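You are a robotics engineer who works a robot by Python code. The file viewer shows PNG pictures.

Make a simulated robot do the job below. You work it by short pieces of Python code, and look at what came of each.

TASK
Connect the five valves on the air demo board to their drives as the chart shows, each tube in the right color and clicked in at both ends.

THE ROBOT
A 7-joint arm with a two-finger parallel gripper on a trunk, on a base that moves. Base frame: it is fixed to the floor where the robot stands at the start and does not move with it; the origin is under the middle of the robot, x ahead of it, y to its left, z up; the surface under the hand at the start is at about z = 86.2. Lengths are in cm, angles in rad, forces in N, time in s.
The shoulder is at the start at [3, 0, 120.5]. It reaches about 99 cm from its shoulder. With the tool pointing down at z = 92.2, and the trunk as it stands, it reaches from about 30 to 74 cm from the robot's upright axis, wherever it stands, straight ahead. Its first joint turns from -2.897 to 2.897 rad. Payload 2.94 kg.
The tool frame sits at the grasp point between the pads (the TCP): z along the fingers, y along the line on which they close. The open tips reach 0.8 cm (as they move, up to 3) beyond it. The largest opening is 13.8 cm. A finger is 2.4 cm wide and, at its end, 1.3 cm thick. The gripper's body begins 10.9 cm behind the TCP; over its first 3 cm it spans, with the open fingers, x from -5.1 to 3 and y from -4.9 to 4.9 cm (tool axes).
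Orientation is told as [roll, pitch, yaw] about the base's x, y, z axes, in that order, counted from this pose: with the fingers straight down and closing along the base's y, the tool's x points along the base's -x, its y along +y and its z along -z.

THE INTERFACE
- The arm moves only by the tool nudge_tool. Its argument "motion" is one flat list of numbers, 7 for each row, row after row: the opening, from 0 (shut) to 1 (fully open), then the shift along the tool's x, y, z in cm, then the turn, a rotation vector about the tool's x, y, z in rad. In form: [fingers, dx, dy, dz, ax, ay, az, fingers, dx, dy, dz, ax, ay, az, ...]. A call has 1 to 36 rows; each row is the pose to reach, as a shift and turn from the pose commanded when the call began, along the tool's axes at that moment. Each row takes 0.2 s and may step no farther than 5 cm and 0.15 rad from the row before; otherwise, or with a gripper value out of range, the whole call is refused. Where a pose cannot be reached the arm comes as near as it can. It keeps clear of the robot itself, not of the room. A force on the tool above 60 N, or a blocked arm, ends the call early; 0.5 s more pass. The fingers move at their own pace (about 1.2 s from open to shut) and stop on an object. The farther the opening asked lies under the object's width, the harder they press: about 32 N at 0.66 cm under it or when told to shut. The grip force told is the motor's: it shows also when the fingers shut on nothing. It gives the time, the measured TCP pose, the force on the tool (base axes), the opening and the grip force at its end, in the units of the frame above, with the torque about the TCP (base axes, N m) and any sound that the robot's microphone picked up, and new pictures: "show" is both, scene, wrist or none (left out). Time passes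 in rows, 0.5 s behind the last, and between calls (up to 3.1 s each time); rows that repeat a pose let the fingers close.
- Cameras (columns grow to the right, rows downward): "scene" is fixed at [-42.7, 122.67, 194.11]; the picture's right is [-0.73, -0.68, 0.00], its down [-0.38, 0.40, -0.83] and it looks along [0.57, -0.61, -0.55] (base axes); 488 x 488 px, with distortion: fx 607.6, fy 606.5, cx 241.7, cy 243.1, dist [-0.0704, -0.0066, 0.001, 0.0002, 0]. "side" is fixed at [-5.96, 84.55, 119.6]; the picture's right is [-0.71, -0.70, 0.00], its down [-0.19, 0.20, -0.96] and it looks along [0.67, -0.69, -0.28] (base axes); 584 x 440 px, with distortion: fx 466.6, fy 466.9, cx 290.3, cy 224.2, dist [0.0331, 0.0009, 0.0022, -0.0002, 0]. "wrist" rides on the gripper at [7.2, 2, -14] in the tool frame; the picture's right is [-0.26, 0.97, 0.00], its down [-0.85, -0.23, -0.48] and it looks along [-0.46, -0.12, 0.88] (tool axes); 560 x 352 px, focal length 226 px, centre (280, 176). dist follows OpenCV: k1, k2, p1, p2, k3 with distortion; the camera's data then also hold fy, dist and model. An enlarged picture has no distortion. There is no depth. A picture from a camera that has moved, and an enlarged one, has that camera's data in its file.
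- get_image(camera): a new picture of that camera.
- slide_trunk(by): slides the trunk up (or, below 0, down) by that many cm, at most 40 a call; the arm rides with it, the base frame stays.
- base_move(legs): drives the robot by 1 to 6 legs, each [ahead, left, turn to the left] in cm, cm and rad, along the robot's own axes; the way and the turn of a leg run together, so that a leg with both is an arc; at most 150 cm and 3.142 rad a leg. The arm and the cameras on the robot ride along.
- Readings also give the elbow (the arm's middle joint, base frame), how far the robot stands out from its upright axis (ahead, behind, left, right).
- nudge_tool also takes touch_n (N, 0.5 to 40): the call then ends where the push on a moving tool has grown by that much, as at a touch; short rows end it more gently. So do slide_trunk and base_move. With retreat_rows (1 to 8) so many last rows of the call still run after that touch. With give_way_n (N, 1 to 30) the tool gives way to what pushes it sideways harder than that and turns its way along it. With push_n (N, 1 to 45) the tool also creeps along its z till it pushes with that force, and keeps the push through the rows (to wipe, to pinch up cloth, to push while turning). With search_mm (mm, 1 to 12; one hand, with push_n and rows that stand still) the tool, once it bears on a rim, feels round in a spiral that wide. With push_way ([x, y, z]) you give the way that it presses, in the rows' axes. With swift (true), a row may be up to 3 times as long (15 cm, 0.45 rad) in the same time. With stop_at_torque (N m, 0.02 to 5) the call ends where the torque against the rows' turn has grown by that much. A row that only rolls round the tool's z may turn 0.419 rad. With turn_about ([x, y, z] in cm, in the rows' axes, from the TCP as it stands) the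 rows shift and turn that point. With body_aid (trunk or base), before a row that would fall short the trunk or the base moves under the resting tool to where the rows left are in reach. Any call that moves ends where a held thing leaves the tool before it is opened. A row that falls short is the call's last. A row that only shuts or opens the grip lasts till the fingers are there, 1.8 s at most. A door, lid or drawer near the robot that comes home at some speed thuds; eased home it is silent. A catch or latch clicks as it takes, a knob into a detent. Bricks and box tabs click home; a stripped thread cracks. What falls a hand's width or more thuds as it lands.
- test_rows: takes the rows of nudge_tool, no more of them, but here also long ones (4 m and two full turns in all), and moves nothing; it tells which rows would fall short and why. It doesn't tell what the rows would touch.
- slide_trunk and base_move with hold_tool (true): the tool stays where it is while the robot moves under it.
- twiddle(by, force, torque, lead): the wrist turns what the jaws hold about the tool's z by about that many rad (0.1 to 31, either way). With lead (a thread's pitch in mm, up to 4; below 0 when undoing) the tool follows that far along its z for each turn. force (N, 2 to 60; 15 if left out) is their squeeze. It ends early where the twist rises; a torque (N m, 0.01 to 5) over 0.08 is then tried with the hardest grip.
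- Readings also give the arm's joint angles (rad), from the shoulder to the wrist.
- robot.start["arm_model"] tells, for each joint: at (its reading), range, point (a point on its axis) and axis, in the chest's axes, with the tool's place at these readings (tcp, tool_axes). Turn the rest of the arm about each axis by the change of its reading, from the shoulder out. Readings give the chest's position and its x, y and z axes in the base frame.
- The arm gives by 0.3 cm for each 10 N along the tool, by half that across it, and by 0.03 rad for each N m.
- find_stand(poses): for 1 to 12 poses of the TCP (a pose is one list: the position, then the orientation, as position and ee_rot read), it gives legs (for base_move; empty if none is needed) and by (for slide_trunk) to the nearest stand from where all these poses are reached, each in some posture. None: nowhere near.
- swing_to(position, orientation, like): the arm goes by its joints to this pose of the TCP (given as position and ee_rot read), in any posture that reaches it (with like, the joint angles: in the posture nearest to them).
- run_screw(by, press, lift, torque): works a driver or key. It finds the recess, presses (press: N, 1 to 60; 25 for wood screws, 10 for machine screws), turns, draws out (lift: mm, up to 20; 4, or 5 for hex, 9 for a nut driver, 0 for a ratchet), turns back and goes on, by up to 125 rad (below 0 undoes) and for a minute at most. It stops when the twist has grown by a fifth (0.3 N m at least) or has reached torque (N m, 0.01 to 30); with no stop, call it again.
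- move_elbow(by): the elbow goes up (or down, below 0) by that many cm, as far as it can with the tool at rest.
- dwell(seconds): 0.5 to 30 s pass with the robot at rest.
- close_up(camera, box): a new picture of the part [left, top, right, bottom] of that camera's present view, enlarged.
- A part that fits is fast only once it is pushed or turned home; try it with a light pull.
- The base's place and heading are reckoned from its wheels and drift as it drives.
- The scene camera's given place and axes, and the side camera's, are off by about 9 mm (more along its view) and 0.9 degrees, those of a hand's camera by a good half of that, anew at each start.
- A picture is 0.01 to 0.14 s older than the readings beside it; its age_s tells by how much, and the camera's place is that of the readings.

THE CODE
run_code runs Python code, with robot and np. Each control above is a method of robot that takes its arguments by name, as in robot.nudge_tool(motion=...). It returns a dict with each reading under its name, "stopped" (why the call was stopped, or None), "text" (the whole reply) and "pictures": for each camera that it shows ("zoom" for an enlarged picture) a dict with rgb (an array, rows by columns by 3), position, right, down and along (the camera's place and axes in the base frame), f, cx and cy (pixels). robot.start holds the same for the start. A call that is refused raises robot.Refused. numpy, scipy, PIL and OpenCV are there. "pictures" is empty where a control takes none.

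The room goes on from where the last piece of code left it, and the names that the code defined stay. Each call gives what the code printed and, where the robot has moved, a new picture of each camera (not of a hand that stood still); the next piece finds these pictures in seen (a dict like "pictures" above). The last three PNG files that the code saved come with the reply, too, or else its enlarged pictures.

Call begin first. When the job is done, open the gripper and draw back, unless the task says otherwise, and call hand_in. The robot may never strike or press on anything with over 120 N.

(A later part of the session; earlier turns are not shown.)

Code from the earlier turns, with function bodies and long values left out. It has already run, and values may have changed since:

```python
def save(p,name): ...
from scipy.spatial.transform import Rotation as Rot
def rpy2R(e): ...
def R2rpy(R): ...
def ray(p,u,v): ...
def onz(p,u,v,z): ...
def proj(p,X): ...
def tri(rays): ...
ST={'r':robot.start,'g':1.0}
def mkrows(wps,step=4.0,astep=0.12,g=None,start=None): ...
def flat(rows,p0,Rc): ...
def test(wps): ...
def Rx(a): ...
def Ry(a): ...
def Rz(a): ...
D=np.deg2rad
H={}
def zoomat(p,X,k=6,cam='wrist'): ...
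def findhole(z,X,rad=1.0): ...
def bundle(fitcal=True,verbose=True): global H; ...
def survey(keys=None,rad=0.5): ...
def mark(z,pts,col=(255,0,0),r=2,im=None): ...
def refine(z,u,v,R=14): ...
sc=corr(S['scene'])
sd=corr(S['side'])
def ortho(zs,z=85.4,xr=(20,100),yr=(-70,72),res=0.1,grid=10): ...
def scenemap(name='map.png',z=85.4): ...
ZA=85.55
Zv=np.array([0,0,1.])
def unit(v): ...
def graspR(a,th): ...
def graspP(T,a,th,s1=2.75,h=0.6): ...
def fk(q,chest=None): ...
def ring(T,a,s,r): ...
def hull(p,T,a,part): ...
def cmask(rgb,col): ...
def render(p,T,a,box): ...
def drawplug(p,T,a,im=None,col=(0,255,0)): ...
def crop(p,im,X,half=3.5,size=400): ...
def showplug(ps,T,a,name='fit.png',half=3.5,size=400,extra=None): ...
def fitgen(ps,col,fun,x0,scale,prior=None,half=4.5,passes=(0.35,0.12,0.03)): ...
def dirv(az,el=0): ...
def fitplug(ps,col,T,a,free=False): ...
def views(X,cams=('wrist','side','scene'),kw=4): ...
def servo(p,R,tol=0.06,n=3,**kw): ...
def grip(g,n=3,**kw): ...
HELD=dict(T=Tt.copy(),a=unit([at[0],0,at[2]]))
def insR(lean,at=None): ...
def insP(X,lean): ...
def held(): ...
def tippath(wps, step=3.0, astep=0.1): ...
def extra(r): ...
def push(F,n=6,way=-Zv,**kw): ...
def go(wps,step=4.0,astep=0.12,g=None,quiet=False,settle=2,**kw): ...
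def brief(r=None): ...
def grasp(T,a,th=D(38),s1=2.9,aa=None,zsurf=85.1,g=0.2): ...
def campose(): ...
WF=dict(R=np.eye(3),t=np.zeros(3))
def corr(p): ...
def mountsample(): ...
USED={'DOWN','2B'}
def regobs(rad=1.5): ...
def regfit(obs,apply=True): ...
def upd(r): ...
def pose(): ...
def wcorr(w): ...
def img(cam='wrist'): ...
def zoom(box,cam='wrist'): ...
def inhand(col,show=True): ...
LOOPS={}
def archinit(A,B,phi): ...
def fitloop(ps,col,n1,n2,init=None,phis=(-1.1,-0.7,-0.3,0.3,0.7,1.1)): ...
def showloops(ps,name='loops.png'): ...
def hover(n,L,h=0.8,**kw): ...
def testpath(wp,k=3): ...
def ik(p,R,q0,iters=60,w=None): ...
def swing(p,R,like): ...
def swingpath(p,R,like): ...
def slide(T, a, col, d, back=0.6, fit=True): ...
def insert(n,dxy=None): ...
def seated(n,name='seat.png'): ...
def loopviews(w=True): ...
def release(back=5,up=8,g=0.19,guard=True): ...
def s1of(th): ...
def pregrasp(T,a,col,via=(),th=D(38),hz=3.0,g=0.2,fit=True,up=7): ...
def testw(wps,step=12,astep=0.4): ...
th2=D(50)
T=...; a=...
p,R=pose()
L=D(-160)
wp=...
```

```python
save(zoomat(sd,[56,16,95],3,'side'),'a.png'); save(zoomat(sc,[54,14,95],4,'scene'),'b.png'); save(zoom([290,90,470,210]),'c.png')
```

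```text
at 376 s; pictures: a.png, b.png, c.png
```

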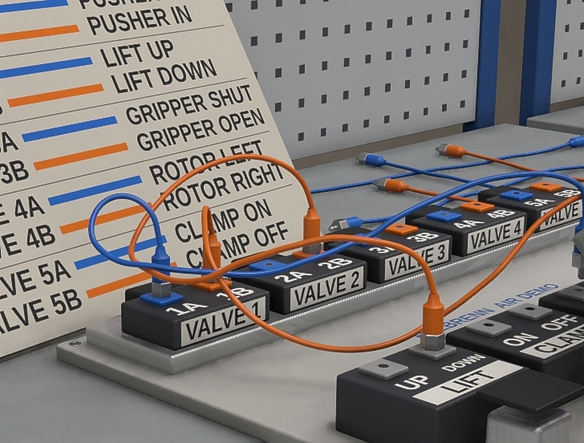

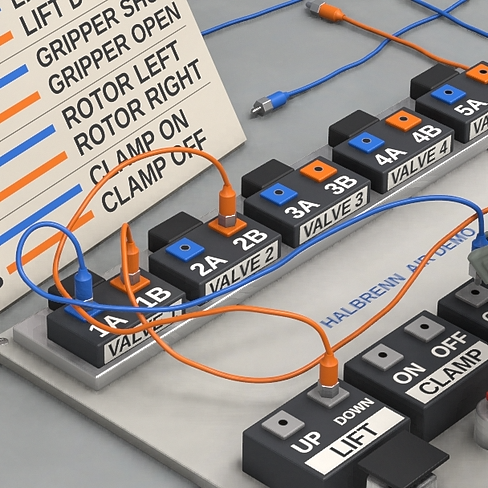

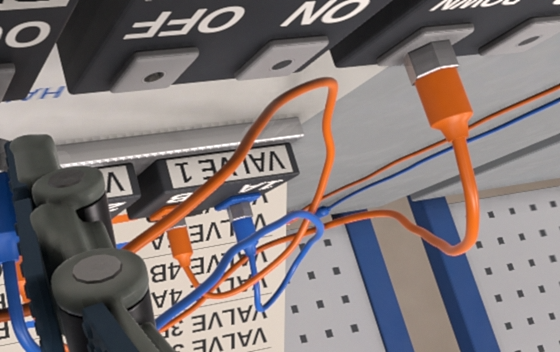

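```python
ok=insert('OUT',(0.25,-0.08))
if ok: ok=release(back=3,up=11)
seated('OUT')
```

```text
touch at [ 0.193 -0.044 -0.237] [0.0, 0.1, 1.2]
push 7 tip [42.102  1.843 89.954] F [0.8, 0.3, 5.5] open 1.28 ['mean force: [0.21, 0.18, 5.58]']
on the rim? searching
push 17 tip [42.125  1.987 89.1  ] F [0.1, 1.7, 2.8] open 1.25 ['mean force: [-0.02, 0.05, 7.68]', 'the tool went since the first touch: [-0.24, 0.22, -0.66]', 'heard: snap', 'stopped in row 3: it sank and bears again, or is held from two sides; the commanded pose is now the measured one']
SNAP [ 0.16   0.086 -1.034]
push 2 tip [42.134  1.991 89.11 ] F [-1.6, 2.6, 2.2] open 1.25 ['mean force: [-0.93, 1.73, 1.79]']
push 4 tip [42.111  1.987 89.103] F [-1.3, 1.2, -5.1] open 1.25 ['mean force: [-1.72, 1.77, -5.03]']
PULL TEST held
push 1.5 tip [42.136  1.98  89.106] F [-3.2, 3.4, 5.0] open 1.25 ['mean force: [-3.83, 1.91, -0.13]']
t 397.5 pos [39.8   1.04 93.07] rpy [-0.076 -0.888  0.404] F [-0.2, 0.6, 0.2] open 2.62 ff 0.0 stop  q [ 0.61  0.82 -0.5   2.28  1.78  1.21 -2.98]
t 403.7 pos [ 37.45   0.3  105.68] rpy [-0.076 -0.888  0.404] F [-0.2, 0.3, 0.2] open 2.62 ff 0.0 stop  q [ 0.54  0.43 -0.65  2.34  1.45  1.15 -2.67]
at 404 s; pictures: scene, wrist, side, seat.png
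```

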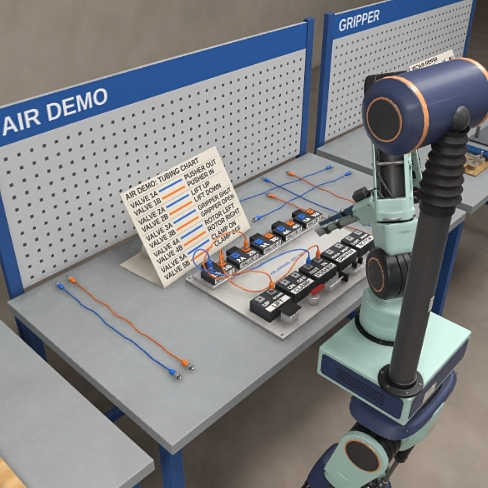

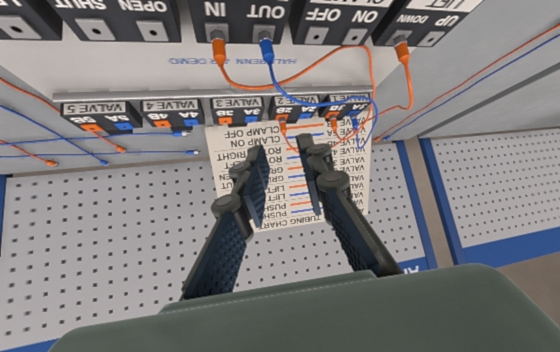

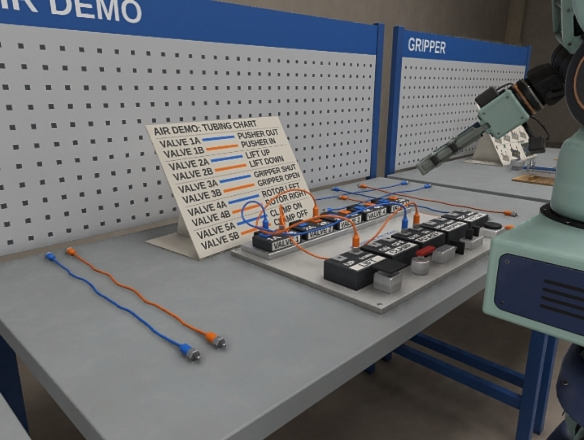

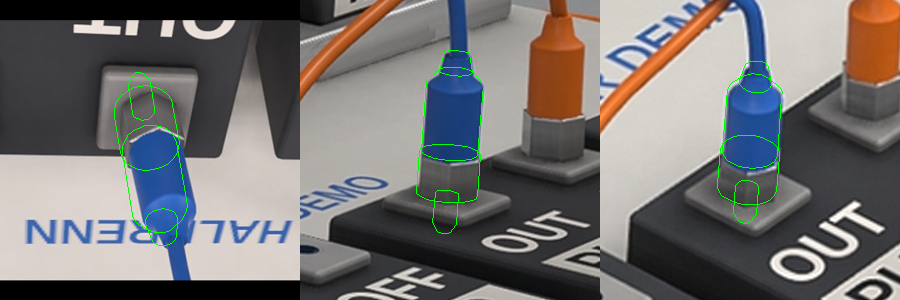

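```python
BOX=[((-1.3,-2.1,0.7),(1.3,2.1,3.05)),((-1.4,-2.9,-5),(1.4,2.9,0.7)),((-1.4,-3.9,-11),(1.4,3.9,-5)),((-3,-4.9,-19),(3,4.9,-10.9)),((-5.1,-2.5,-17),(-3,2.5,-12.5)),((6.0,0.3,-17.2),(9.8,4.1,-13.4)),((3,0,-17.5),(7,2.5,-15.5)),((-4.5,-4.5,-33),(4.5,4.5,-19))]
BN=['tip','fing','upper','body','box','cam','stalk','wrist']
def clear(p,R,P):
    Q=(np.atleast_2d(P)-p)@R; best=(99,None)
    for (lo,hi),n in zip(BOX,BN):
        d=np.maximum(np.array(lo)-Q,Q-np.array(hi)); dd=np.linalg.norm(np.maximum(d,0),axis=1)+np.minimum(d.max(1),0)
        if dd.min()<best[0]: best=(round(float(dd.min()),1),n)
    return best
def dense(P,k=4):
    t=np.linspace(0,len(P)-1,(len(P)-1)*k+1); return np.stack([np.interp(t,np.arange(len(P)),P[:,i]) for i in range(3)],1)
def leanscan(n,leans,th=D(38)):
    keep=dict(HELD); HELD['a']=np.array([np.sin(th),0,np.cos(th)]); s1=s1of(th); HELD['T']=np.array([-1.2,0,2.9])+s1*HELD['a']+0.45*np.array([np.cos(th),0,-np.sin(th)])
    for Ld in leans:
        p,R=insP(H[n]-[0,0,0.93],D(Ld))
        pl=np.array([H[m]+[0,0,h] for m in USED if m!=n for h in (0.5,1.5,2.5,3.2)])
        c=clear(p,R,pl)
        print(n,Ld,'plugs',round(c[0]-0.7,1),c[1],{k:clear(p,R,dense(v[2])) for k,v in LOOPS.items() if clear(p,R,dense(v[2]))[0]<2})
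    HELD.update(keep)
wps=[([40,6,113],rpy2R([0,-0.1,0]))]
if testw(wps): go(wps)
ps=loopviews()
fitloop(ps,'o','2B','DOWN',init=LOOPS['2B'][2]); fitloop(ps,'o','1B','IN',phis=(-1.9,-1.6,-1.3)); fitloop(ps,'b','1A','OUT',phis=(-1.7,-1.3,-0.9)); showloops(ps[:2])
leanscan('2A',(180,-160,-145,-130,-115,-100)); leanscan('UP',(180,160,135,90))
```

```text
t 405.9 pos [ 40.15   5.66 112.68] rpy [-0.002 -0.096 -0.001] F [-0.4, -0.8, -0.4] open 2.62 ff 0.0 stop  q [-0.14  0.15 -0.69  2.    0.18  0.94 -0.64]
2B DOWN cost 13.91
1B IN cost 12.25
1A OUT cost 19.72
2A 180 plugs 1.3 fing {'2B': (1.8, 'fing')}
2A -160 plugs 0.8 fing {'2B': (1.0, 'fing')}
2A -145 plugs 0.2 fing {'2B': (0.2, 'fing')}
2A -130 plugs -0.6 fing {'2B': (-0.4, 'fing')}
2A -115 plugs -0.4 fing {'2B': (-1.1, 'fing')}
2A -100 plugs -0.1 fing {'2B': (-1.2, 'fing')}
UP 180 plugs 1.3 fing {'2B': (1.9, 'fing')}
UP 160 plugs 1.8 tip {}
UP 135 plugs 2.3 tip {}
UP 90 plugs 3.4 tip {}
at 406 s; pictures: scene, wrist, side, loops.png
```

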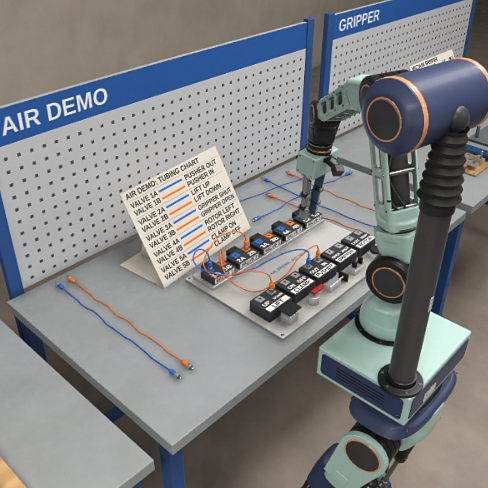

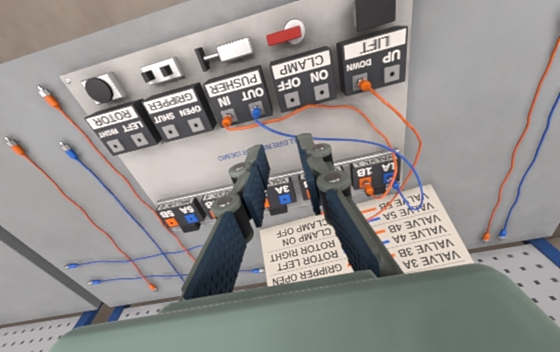

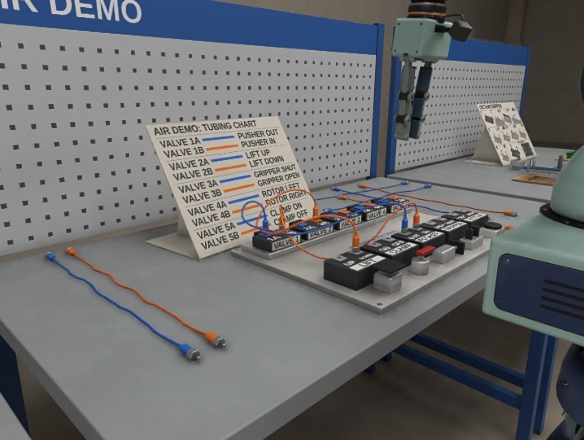

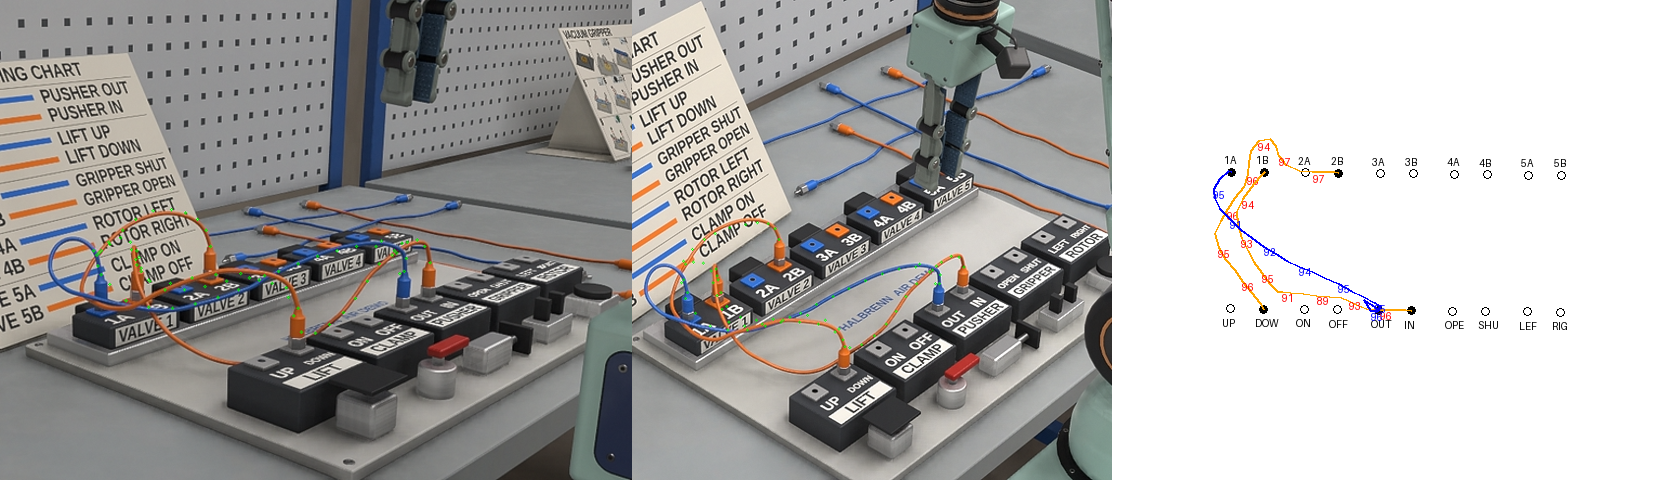

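```python
T,a=pregrasp([39.6,55.0,ZA],[-1,0,0],'b',via=[([42,52,112],rpy2R([0,0.4,0]))],g=0.18)
T=T+[0.15,0,0]
def pick(T,a,col,th=D(38),aa=None,lift=(-1,0,4),g=0.2,**kw):
    grasp(T,a,th=th,s1=s1of(th),aa=aa,g=g,**kw)
    if not 1.15<ST['r']['opening']<1.42: raise RuntimeError('odd opening')
    p,R=pose(); go([(p+lift,R)],step=1.0,quiet=True)
    inhand(col)
pick(T,a,'b',g=0.18)
Rv=rpy2R([0,0.1,0]); L=D(170)
wp=tippath([([34,53,96],Rv),([28,38,97],Rv),([27,21,98],rpy2R([0,0.1,0.3])),([38,24,98],rpy2R([0,-0.1,0]))],step=2.5)
if testpath(wp): go(wp)
for Ld in (180,160,135,110,-160):
    L=D(Ld); print(Ld,testpath(tippath([(H['UP']+[0,0,5],insR(L)),(H['UP']-[0,0,1],insR(L)),(H['UP']+[-2,0,6],insR(L))])))
```

```text
t 410.4 pos [44.35 54.79 90.86] rpy [-0.005  0.903 -0.01 ] F [-0.6, -0.1, -0.4] open 2.45 ff 0.1 stop  q [-0.46  1.53 -0.06  0.46  0.43  1.99  0.44]
plug [39.166 55.085 85.55 ] [-1.     0.009  0.   ] q [0.96]
touch True C1 [42.108 55.017 85.108] want [42.174 55.058 85.1  ]
t 417.1 pos [43.72 54.75 87.81] rpy [-0.014  0.908 -0.017] F [0.1, -0.6, 0.3] open 1.29 ff 31.9 stop  q [-0.46  1.6  -0.05  0.4   0.43  1.97  0.44]
in hand [0.867 0.048 4.829] [0.615 0.004 0.788]
inhand shift [0.122 0.012] [0.75] {'T': array([1.042, 0.   , 4.845]), 'a': array([0.615, 0.   , 0.788]), 'col': 'b'}
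t 424.8 pos [ 38.47  23.68 102.9 ] rpy [ 0.008 -0.101  0.001] F [-0.9, 0.4, -0.5] open 1.29 ff 31.9 stop  q [-0.44  0.16 -0.5   2.34  0.17  0.57 -0.19]
would fall short: row 2, 3, 4 (row 2: joint 4 at its end (1 is at the shoulder); short by 2.0 cm and 0.279 rad; the last pose is in reach with the trunk moved by -20.0 cm; with body_aid the robot looks for a place from which the rows are in reach)
180 False
would fall short: row 2, 3, 4, 5 (row 2: joint 4 at its end (1 is at the shoulder); short by 1.3 cm and 0.209 rad; the last pose is in reach with the trunk moved by -20.0 cm; with body_aid the robot looks for a place from which the rows are in reach)
160 False
135 True
110 True
would fall short: row 2, 3, 4, 5 (row 2: joint 4 at its end (1 is at the shoulder); short by 1.2 cm and 0.192 rad; the last pose is in reach with the trunk moved by -15.0 cm; with body_aid the robot looks for a place from which the rows are in reach)
-160 False
at 425 s; pictures: scene, wrist, side, fit.png, ih.png
```

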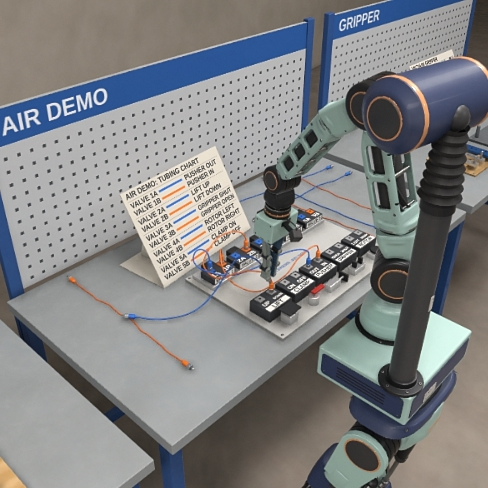

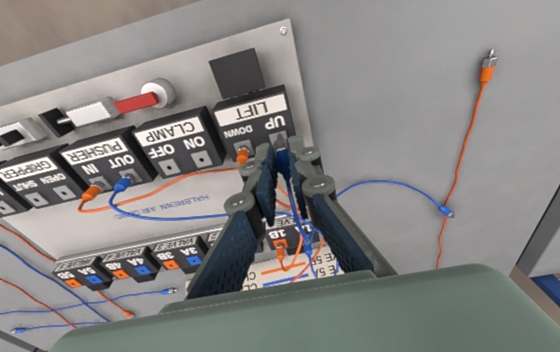

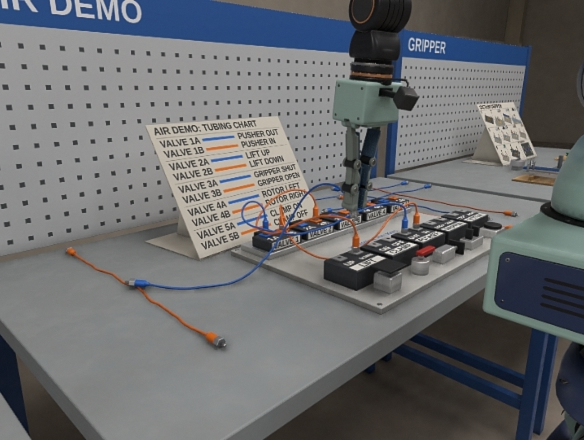

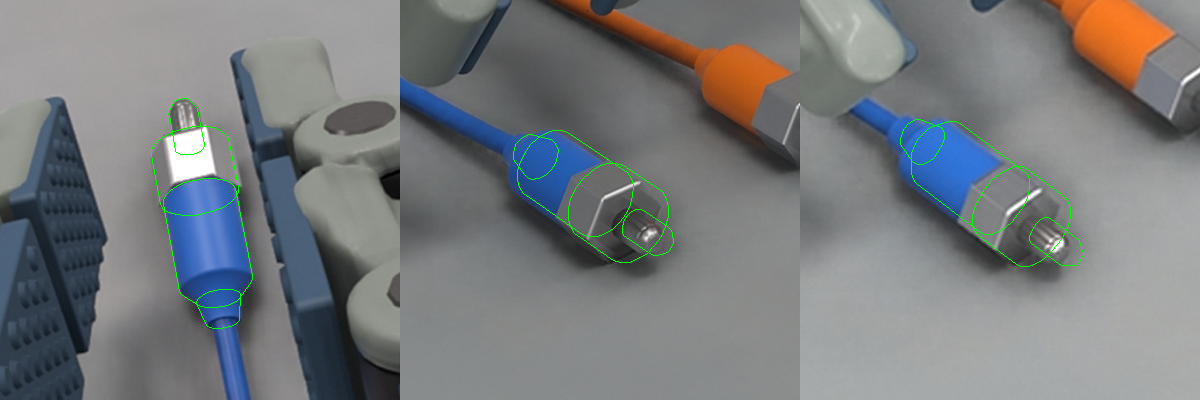

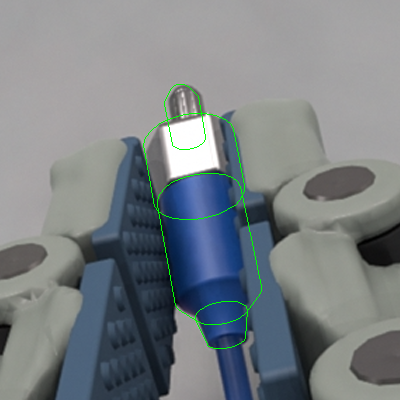

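```python
L=D(140)
wp=tippath([([29,18,99],rpy2R([0,0.1,0.3])),([28,9,99],rpy2R([0,0.1,0.5])),([33,20,99],rpy2R([0,0,0])),([39,26,97],rpy2R([0,-0.4,-0.6])),(H['UP']+[0,0,3],insR(L))],step=2.5)
if testpath(wp): 
    go(wp); ps=hover('UP',L)
```

```text
t 430.7 pos [40.58 24.27 97.45] rpy [ 0.    -0.664 -0.701] F [0.0, 0.4, -0.5] open 1.29 ff 32.3 stop  q [-1.5   0.89 -1.22  2.56 -1.19 -0.2   2.48]
tip-hole [-0.101  0.103  0.858] [ 0.    -0.002 -1.   ] F [0.0, 0.2, 0.2]
at 433 s; pictures: scene, wrist, side, fit.png
```

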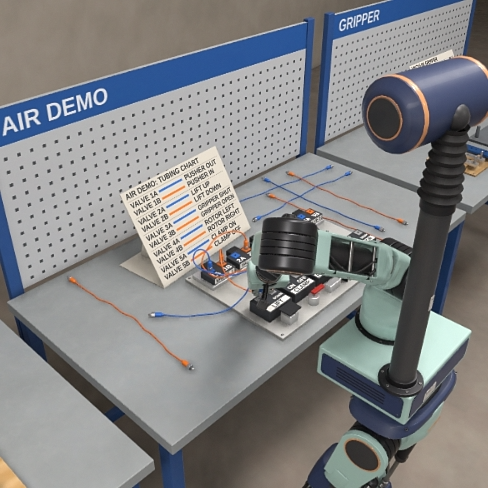

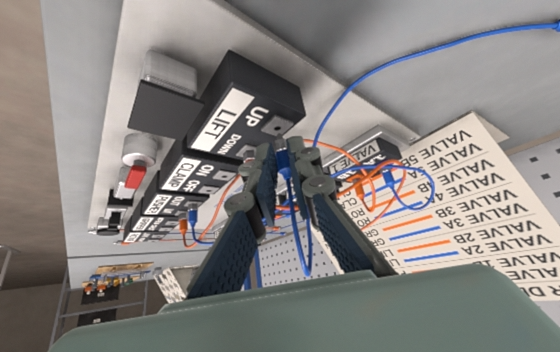

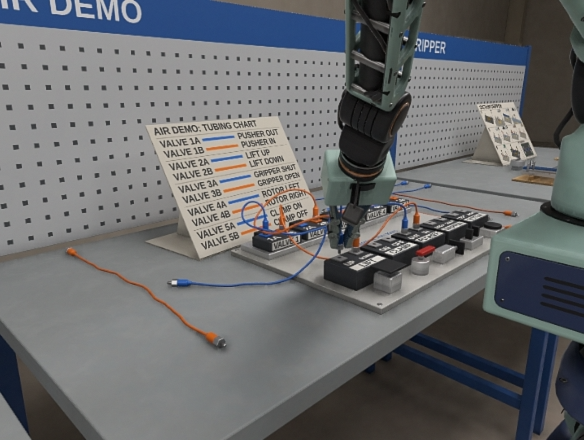

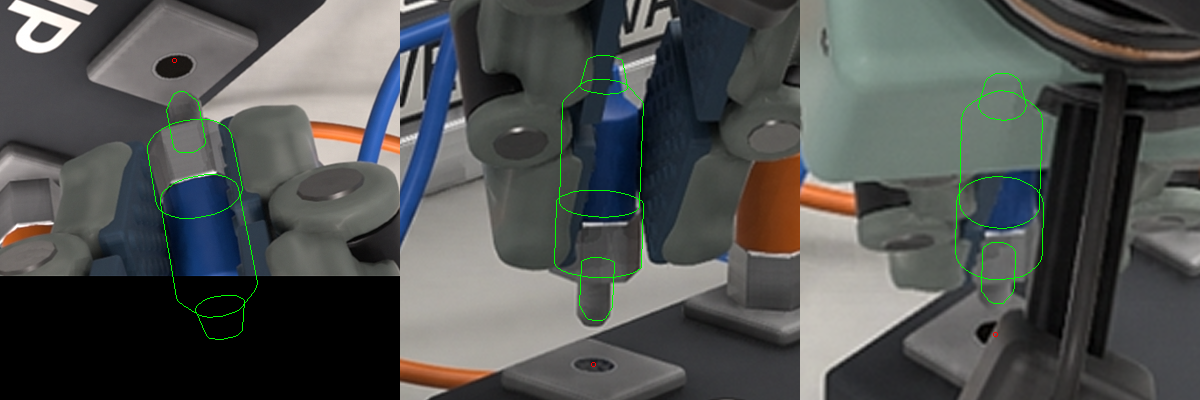

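```python
ok=insert('UP',(0.07,-0.13))
if ok:
    push(2,4); r=push(4,5,way=Zv); print('PULL',r['contact_force']); push(1.5,3); grip(0.19,3)
    p,R=pose(); R2=Rot.from_rotvec(0.3*unit(np.cross(R[:,2],-Zv))).as_matrix()@R
    wps=[(p+[-1,1,2.5],R),(p+[-1.5,2,8],R2),(p+[0,4,16],rpy2R([0,-0.1,-0.5]))]
    if testw(wps,3,0.1): go(wps,step=0.5,astep=0.04,touch_n=5)
seated('UP')
zs=[zoomat(sc,X,5,'scene') for X in ([70,45,85],[52,40,85])]
ortho(zs,85.5,(40,85),(15,60),0.07,5).save('a.png')
```

```text
touch at [-0.059 -0.152 -0.251] [0.7, -0.1, 0.3]
push 7 tip [42.281 23.04  89.721] F [-0.1, 0.2, 6.0] open 1.29 ['mean force: [-0.34, 0.35, 5.39]']
push 17 tip [42.292 22.961 89.2  ] F [0.5, 3.1, 18.9] open 1.29 ['mean force: [0.11, 1.55, 12.33]', 'heard: snap']
SNAP [ 0.105 -0.162 -0.934]
push 2 tip [42.289 22.973 89.203] F [0.6, 0.4, 2.5] open 1.29 ['mean force: [0.39, 0.1, 5.1]']
push 4 tip [42.256 23.018 89.256] F [-0.5, 0.0, -4.4] open 1.29 ['mean force: [0.1, -0.11, -4.7]']
PULL [-0.5, 0.0, -4.4]
push 1.5 tip [42.254 23.008 89.259] F [-0.9, 1.1, 3.8] open 1.29 ['mean force: [-0.96, 0.54, 0.83]']
t 443.6 pos [40.64 24.13 93.69] rpy [-0.001 -0.664 -0.704] F [0.5, 0.4, -0.3] open 2.64 ff 0.1 stop  q [-1.48  1.1  -1.15  2.54 -1.   -0.35  2.42]
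t 451.8 pos [ 40.61  28.22 109.42] rpy [-0.003 -0.102 -0.499] F [-0.1, 0.4, 0.3] open 2.64 ff 0.0 stop  q [-0.45  0.09 -0.32  2.17 -0.05  0.81  0.66]
at 452 s; pictures: scene, wrist, side, seat.png, a.png
```

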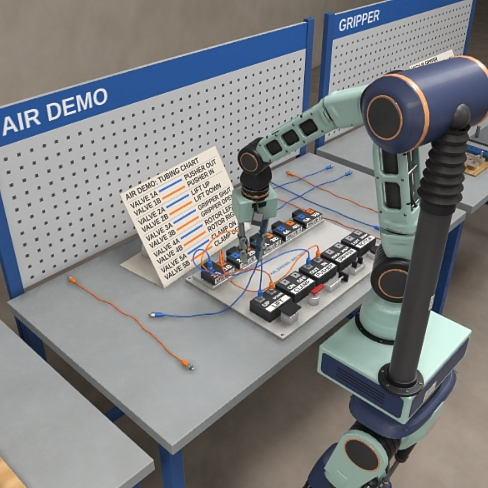

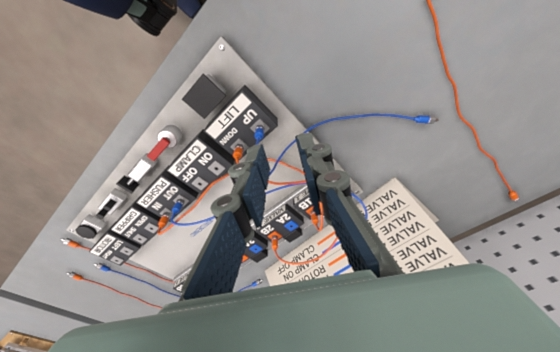

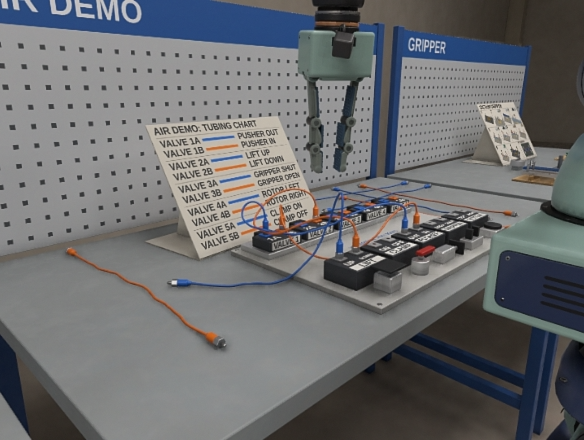

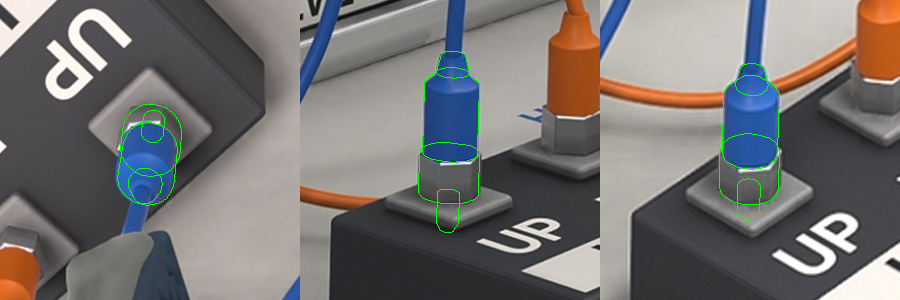

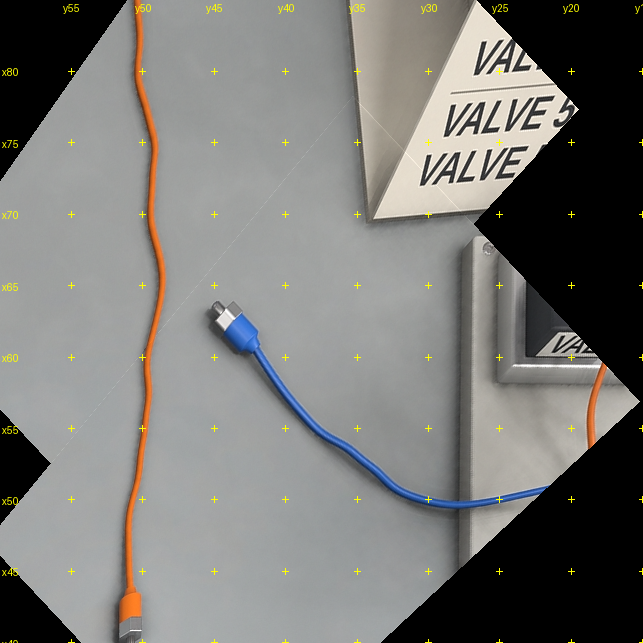

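```python
def iks(p,R,cond=lambda q:True,n=40):
    rng=np.random.default_rng(1); sols=[]; ch=WF['R']@np.array(ST['r']['chest position'])+WF['t']
    for i in range(n):
        q0=np.array([rng.uniform(-1.5,1.5),1.0,rng.uniform(-1.3,1.3),1.7,rng.uniform(-2,2),rng.uniform(-1,1.5),rng.uniform(-3,3)])
        q,e=ik(p,R,q0,30); q,e=ik(p,R,q,30)
        if e<0.2 and cond(q) and not any(np.abs(q-s).max()<0.25 for s in sols): sols.append(q)
    for q in sorted(sols,key=lambda q:q[2]): print(q.round(2),'elbow',(fk(q)[2][3]+ch).round(0))
th3=D(44)
T=np.array([63.8,45,ZA]); a=unit([0.72,0.69,0]); pg,Rg=graspP(T,a,th3,s1of(th3),h=0.45)
iks(pg,Rg,lambda q:q[6]<0)
```

```text
[-0.72  1.15 -0.77  1.94 -0.86 -1.08 -2.32] elbow [ 30.  45. 133.]
[-0.22  0.93 -0.16  1.94 -0.94 -0.69 -2.71] elbow [ 33.  31. 139.]
[ 0.1   0.93  0.21  1.94 -0.87 -0.49 -3.  ] elbow [ 34.  23. 139.]
[ 0.39  1.04  0.57  1.94  2.6   0.3  -0.41] elbow [ 34.  14. 136.]
[ 0.66  1.26  0.91  1.94 -2.71  0.28 -1.65] elbow [ 32.   6. 129.]
[ 0.71  1.33  0.99  1.94 -2.51  0.33 -1.92] elbow [ 32.   4. 127.]
[ 0.78  1.45  1.11  1.94 -2.33  0.42 -2.22] elbow [ 31.   2. 123.]
at 452 s; pictures: none, as the robot has not moved
```

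```python
wps=[([44,42,113],rpy2R([0,0,0.8])),([46,44,113],rpy2R([0,0,2.4]))]
if testw(wps): go(wps)
like=[-0.4,0.8,-0.4,2.0,-0.92,-0.7,-2.55]
swingpath(pg+[0,0,12],Rg,like)
swing(pg+[0,0,12],Rg,like)
T,a=pregrasp(T,a,'b',th=th3)
```

```text
t 457.6 pos [ 45.88  43.74 113.11] rpy [-0.003 -0.004  2.405] F [-0.1, 0.0, -0.5] open 2.64 ff 0.1 stop  q [-0.26  0.32  0.19  1.74 -0.06  1.09 -1.94]
[-0.41   0.658 -0.395  2.011 -1.231 -0.689 -2.32 ] 7.6260334894343875e-06
[ 46.  44. 113.] [ 46.  44. 140.] [ 17.  29. 153.]
[ 52.  41. 110.] [ 47.  42. 137.] [ 18.  30. 153.]
[ 57.  38. 108.] [ 48.  40. 134.] [ 20.  30. 152.]
[ 62.  37. 107.] [ 48.  39. 131.] [ 21.  31. 151.]
[ 65.  36. 106.] [ 48.  37. 128.] [ 22.  31. 151.]
[ 66.  37. 105.] [ 48.  35. 125.] [ 23.  32. 150.]
[ 66.  38. 104.] [ 48.  33. 123.] [ 24.  32. 149.]
[ 64.  40. 102.] [ 47.  31. 121.] [ 25.  33. 148.]
[ 61.  42. 100.] [ 47.  28. 119.] [ 26.  33. 147.]
swing to q [-0.41  0.66 -0.4   2.01 -1.23 -0.69 -2.32] err 0.0 min z tcp 100.0 max x 66.3 min elbow z 146.9
[]
t 461.0 pos [60.69 41.76 99.92] rpy [ 0.001  0.804 -2.379] F [0.5, 0.1, 0.2] open 2.64 ff 0.0 stop  q [-0.39  0.65 -0.37  2.01 -1.22 -0.68 -2.34]
t 462.3 pos [60.67 41.63 91.  ] rpy [-0.001  0.804 -2.382] F [0.2, -0.4, -1.0] open 2.8 ff 0.1 stop  q [-0.37  0.88 -0.35  1.97 -1.   -0.77 -2.55]
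plug [63.682 45.131 85.55 ] [0.728 0.685 0.   ] q [0.97]
at 462 s; pictures: scene, wrist, side, fit.png
```

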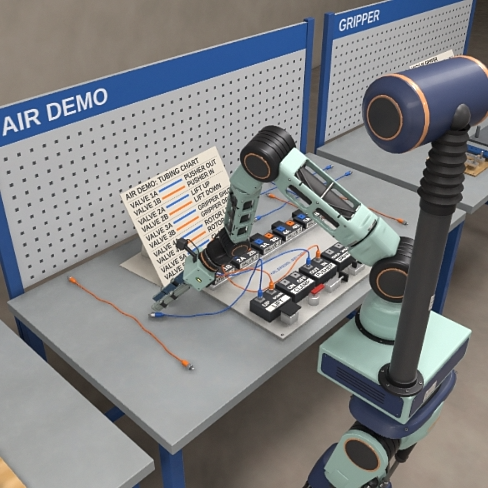

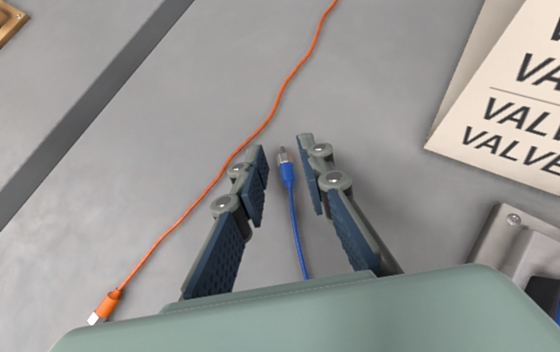

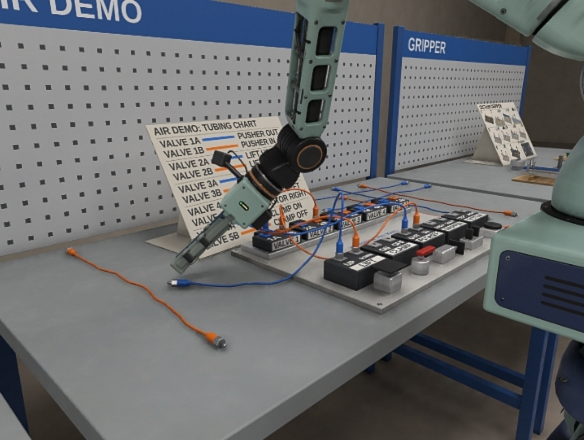

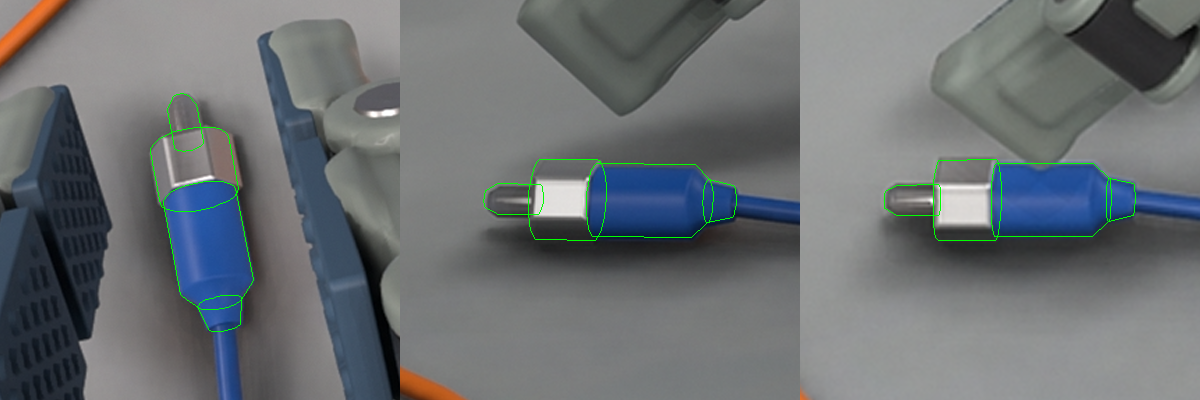

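```python
pick(T,a,'b',th=th3,lift=(-1,-1,5))
p,R=pose(); go([(p+[-3,-1,8],R)],step=2)
like=[-0.1,0.5,0.1,1.7,0,0.9,-2.2]
swingpath([52,36,109],rpy2R([0,0,2.5]),like)
swing([52,36,109],rpy2R([0,0,2.5]),like)
L=D(-165)
wp=tippath([([55,24,105],rpy2R([0,-0.2,1.5])),([57,13,103],rpy2R([0,-0.5,0.6])),([59,12,101],insR(L))],step=2)
wp2=lambda:tippath([([60,12,94],insR(L)),(H['2A']+[0,0,2.5],insR(L))],step=0.5)
if testpath(wp+[insP(H['2A']-[0,0,1],L)]):
    go(wp); r=go(wp2(),touch_n=6)
    if not r['stopped']: ps=hover('2A',L)
```

```text
touch True C1 [61.586 43.054 85.09 ] want [61.462 43.043 85.1  ]
t 469.3 pos [60.72 41.91 87.93] rpy [ 0.007  0.802 -2.382] F [0.0, -0.2, 0.3] open 1.27 ff 32.0 stop  q [-0.38  0.96 -0.34  1.95 -0.91 -0.8  -2.62]
in hand [ 1.189 -0.073  4.693] [0.695 0.    0.719]
inhand shift [0.128 0.012] [0.59] {'T': array([1.379, 0.   , 4.705]), 'a': array([0.695, 0.   , 0.719]), 'col': 'b'}
t 472.5 pos [ 56.5   39.85 100.83] rpy [ 0.007  0.802 -2.382] F [-0.2, 0.3, 0.7] open 1.27 ff 32.2 stop  q [-0.39  0.56 -0.39  2.17 -1.18 -0.7  -2.44]
[-0.137  0.447  0.112  1.671 -0.056  1.028 -2.233] 3.497618600215442e-07
[ 56.  40. 101.] [ 42.  27. 120.] [ 24.  32. 149.]
[ 61.  37. 102.] [ 44.  28. 121.] [ 23.  31. 149.]
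[ 63.  34. 103.] [ 46.  29. 123.] [ 23.  31. 150.]
[ 64.  31. 103.] [ 47.  31. 124.] [ 23.  30. 150.]
[ 64.  30. 104.] [ 48.  32. 126.] [ 23.  30. 150.]
[ 62.  29. 105.] [ 50.  33. 129.] [ 22.  29. 151.]
[ 59.  30. 105.] [ 51.  34. 131.] [ 22.  29. 151.]
[ 56.  33. 107.] [ 51.  35. 133.] [ 22.  28. 151.]
[ 52.  36. 109.] [ 52.  36. 136.] [ 21.  28. 151.]
swing to q [-0.14  0.45  0.11  1.67 -0.06  1.03 -2.23] err 0.0 min z tcp 100.9 max x 64.3 min elbow z 149.2
Traceback (most recent call last):
  File "code69", line 6, in <module>
    swing([52,36,109],rpy2R([0,0,2.5]),like)
    ~~~~~^^^^^^^^^^^^^^^^^^^^^^^^^^^^^^^^^^^
  File "code47", line 7, in swing
    r=upd(robot.swing_to(position=list(map(float,WF['R'].T@(np.array(p)-WF['t']))),orientation=list(map(float,R2rpy(WF['R'].T@R))),like=list(map(float,q))))
          ~~~~~~~~~~~~~~^^^^^^^^^^^^^^^^^^^^^^^^^^^^^^^^^^^^^^^^^^^^^^^^^^^^^^^^^^^^^^^^^^^^^^^^^^^^^^^^^^^^^^^^^^^^^^^^^^^^^^^^^^^^^^^^^^^^^^^^^^^^^^^^^^^
Refused: it found no way there; nothing moved
at 473 s; pictures: scene, wrist, side, ih.png
```

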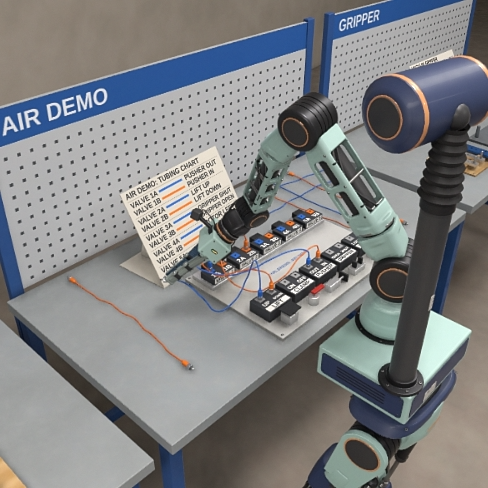

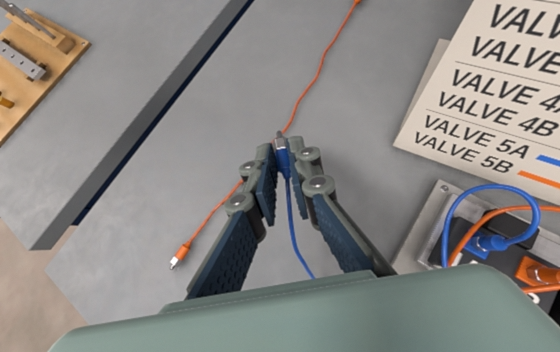

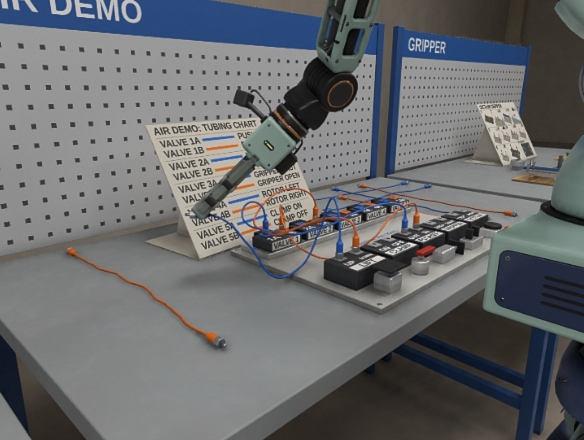

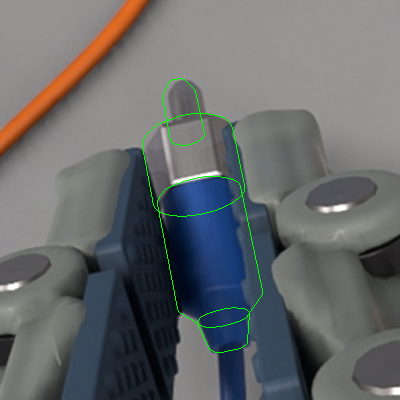

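```python
def Rzx(z,x):
    z=unit(z); x=unit(np.array(x,float)-z*(z@x)); return np.stack([x,np.cross(z,x),z],1)
L=D(-165)
wp=tippath([([60,36,104],Rzx([0.65,0.3,-0.7],[0.7,-0.4,0.5])),([59,26,105],Rzx([0.68,0.2,-0.7],[0.2,-1,0])),([58,15,104],Rzx([0.68,0.18,-0.7],[-0.3,-0.8,-0.5])),([59,12,101],insR(L))],step=2)
wp2=lambda:tippath([([60,12,94],insR(L)),(H['2A']+[0,0,2.5],insR(L))],step=0.5)
if testpath(wp+[insP(H['2A']-[0,0,1],L)]):
    go(wp); r=go(wp2(),touch_n=6)
    if not r['stopped']: ps=hover('2A',L)
```

```text
would fall short: row 12, 13 (row 12: joint 5, 7 at its end (1 is at the shoulder); short by 0.6 cm and 1.257 rad; another posture of the arm reaches the last pose; with body_aid the robot looks for a place from which the rows are in reach)
at 473 s; pictures: scene, wrist, side
```

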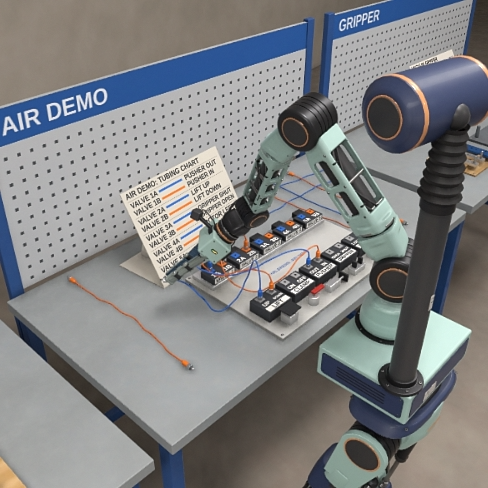

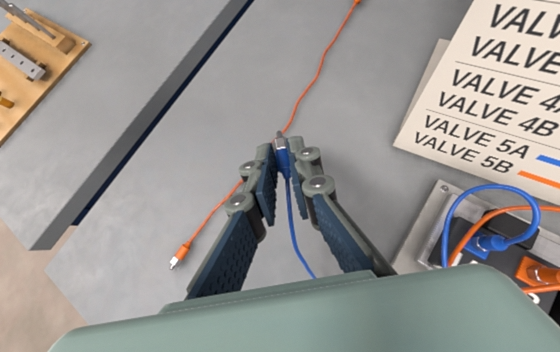

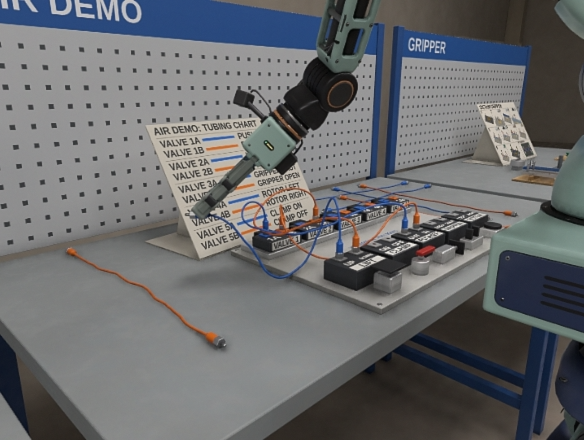

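```python
def jpath(p,R,like,n=None):
    q0=np.array(ST['r']['joint angles']); q,e=ik(np.array(p,float),R,np.array(like,float)); q,e=ik(np.array(p,float),R,q)
    ch=WF['R']@np.array(ST['r']['chest position'])+WF['t']; pc,Rc=pose(); f0=fk(q0)
    n=n or int(np.ceil(np.abs(q-q0).max()/0.08)); out=[]
    dp=pc-(f0[0]+ch); dR=Rot.from_matrix(Rc@np.linalg.inv(f0[1])).as_rotvec()
    for s in np.linspace(0,1,n+1)[1:]:
        f=fk(q0+(q-q0)*s); U,_,Vt=np.linalg.svd(f[1]); out.append((f[0]+ch+dp*(1-s),Rot.from_rotvec(dR*(1-s)).as_matrix()@U@Vt))
    return out,q
for Ld in (-165,180,170):
    L=D(Ld); pi,Ri=insP([59,12,101],L)
    for like in ([0.3,0.6,0,2,0.9,0.4,-1.5],[-0.2,0.7,-0.6,2,-1.5,-0.5,0.8]):
        rows,q=jpath(pi,Ri,like,30); rows+= [insP(H['2A']+[0,0,5],L),insP(H['2A']-[0,0,1],L)]
        t=robot.test_rows(motion=flat([(0,*r) for r in rows],*pose()))['text']
        print(Ld,q.round(2),t[:110]); print('   tips',[tuple((r[0]+r[1]@HELD['T']).round(0).astype(int).tolist()) for r in rows[:30:4]])
```

```text
-165 [ 0.46  0.41 -0.02  2.13  1.62  0.5  -2.21] would fall short: row 27, 28, 29, 30, 31, 32 (row 27: joint 5, 7 at its end (1 is at the shoulder); short by 0
   tips [(62, 41, 99), (66, 29, 100), (66, 18, 100), (62, 10, 98), (57, 7, 95), (54, 8, 94), (54, 11, 95), (58, 12, 99)]
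-165 [-0.06  0.49 -0.63  2.13 -1.42 -0.74  0.98] would fall short: row 27, 28, 29, 30, 31, 32 (row 27: joint 5, 7 at its end (1 is at the shoulder); short by 0
   tips [(60, 42, 99), (61, 38, 99), (62, 33, 99), (62, 28, 100), (62, 24, 100), (61, 20, 100), (60, 16, 100), (59, 13, 101)]
180 [ 1.16  0.55  0.94  2.23  0.61 -0.2  -1.11] would fall short: row 26, 27, 28, 29, 30, 31, 32 (row 26: joint 5, 7 at its end (1 is at the shoulder); short 
   tips [(61, 42, 99), (64, 36, 99), (66, 30, 99), (66, 24, 99), (65, 19, 98), (63, 15, 98), (61, 13, 99), (59, 12, 100)]
180 [-0.21  0.43 -0.65  2.23 -1.11 -0.51  0.96] would fall short: row 26, 27, 28, 29, 30, 31, 32 (row 26: joint 5, 7 at its end (1 is at the shoulder); short 
   tips [(60, 42, 99), (61, 37, 99), (62, 33, 99), (62, 28, 99), (62, 24, 100), (61, 20, 100), (60, 16, 100), (59, 13, 101)]
170 [ 0.86  0.43  0.69  2.26  0.6  -0.28 -0.8 ] would fall short: row 25, 26, 27, 28, 29, 30, 31, 32 (row 25: joint 5, 7 at its end (1 is at the shoulder); sh
   tips [(61, 42, 99), (64, 37, 100), (66, 31, 101), (67, 25, 101), (66, 20, 101), (64, 16, 101), (62, 13, 101), (59, 12, 101)]
170 [-0.41  0.45 -0.76  2.26 -0.88 -0.39  0.97] would fall short: row 25, 26, 27, 28, 29, 30, 31, 32 (row 25: joint 5, 7 at its end (1 is at the shoulder); sh
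   tips [(60, 42, 99), (62, 37, 99), (62, 33, 99), (62, 28, 99), (62, 24, 99), (61, 20, 100), (60, 16, 100), (59, 13, 101)]
at 473 s; pictures: scene, wrist, side
```

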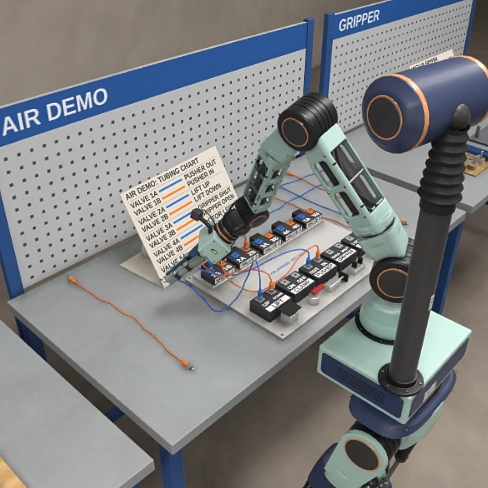

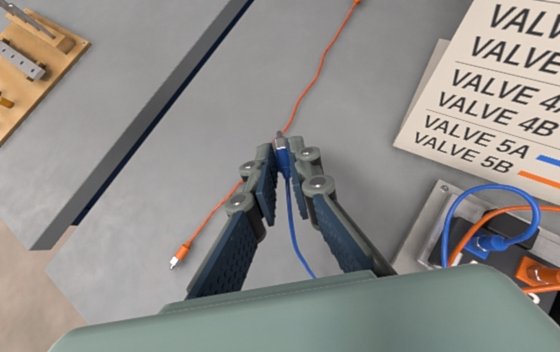

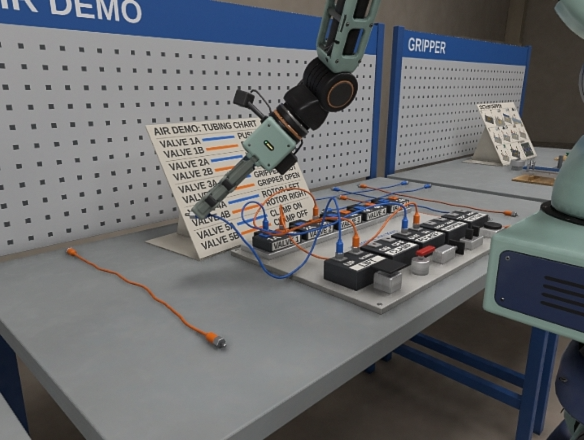

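```python
def flat(rows,p0,Rc):
    m=[]; prev=np.zeros(3)
    for gg,pi,Ri in rows:
        rv=Rot.from_matrix(Rc.T@Ri).as_rotvec(); n=np.linalg.norm(rv)
        if n>1e-6: rv=min([rv*(1+k*2*np.pi/n) for k in (-1,0,1)],key=lambda v:np.linalg.norm(v-prev))
        prev=rv; m+= [float(gg)]+list(map(float,Rc.T@(pi-p0)))+list(map(float,rv))
    return m
L=D(-170)
wp=tippath([([60,37,104],Rzx([0.62,0.38,-0.68],[0.7,-0.2,0.6])),([60,27,105],Rzx([0.66,0.28,-0.7],[0.3,-1,0])),([59,16,104],Rzx([0.68,0.18,-0.7],[-0.3,-0.8,-0.5])),([59,12,101],insR(L))],step=2)
wp2=lambda:tippath([([60,12,94],insR(L)),(H['2A']+[0,0,2.5],insR(L))],step=0.5)
if testpath(wp+[insP(H['2A']-[0,0,1],L)],2):
    go(wp); r=go(wp2(),touch_n=6)
    if not r['stopped']: ps=hover('2A',L)
```

```text
t 481.6 pos [ 57.05  11.31 105.35] rpy [-0.002 -0.769  0.174] F [-0.7, 0.7, 0.4] open 1.27 ff 31.4 stop  q [ 0.17  0.41 -0.3   2.17 -1.35 -0.52  0.93]
t 486.2 pos [59.32 11.73 96.98] rpy [-0.002 -0.769  0.176] F [0.1, 0.2, -1.0] open 1.27 ff 32.5 stop  q [ 0.15  0.66 -0.29  2.1  -1.03 -0.61  0.65]
tip-hole [ 0.038 -0.032  0.752] [ 0.001 -0.003 -1.   ] F [0.7, 0.1, 0.4]
at 487 s; pictures: scene, wrist, side, fit.png
```

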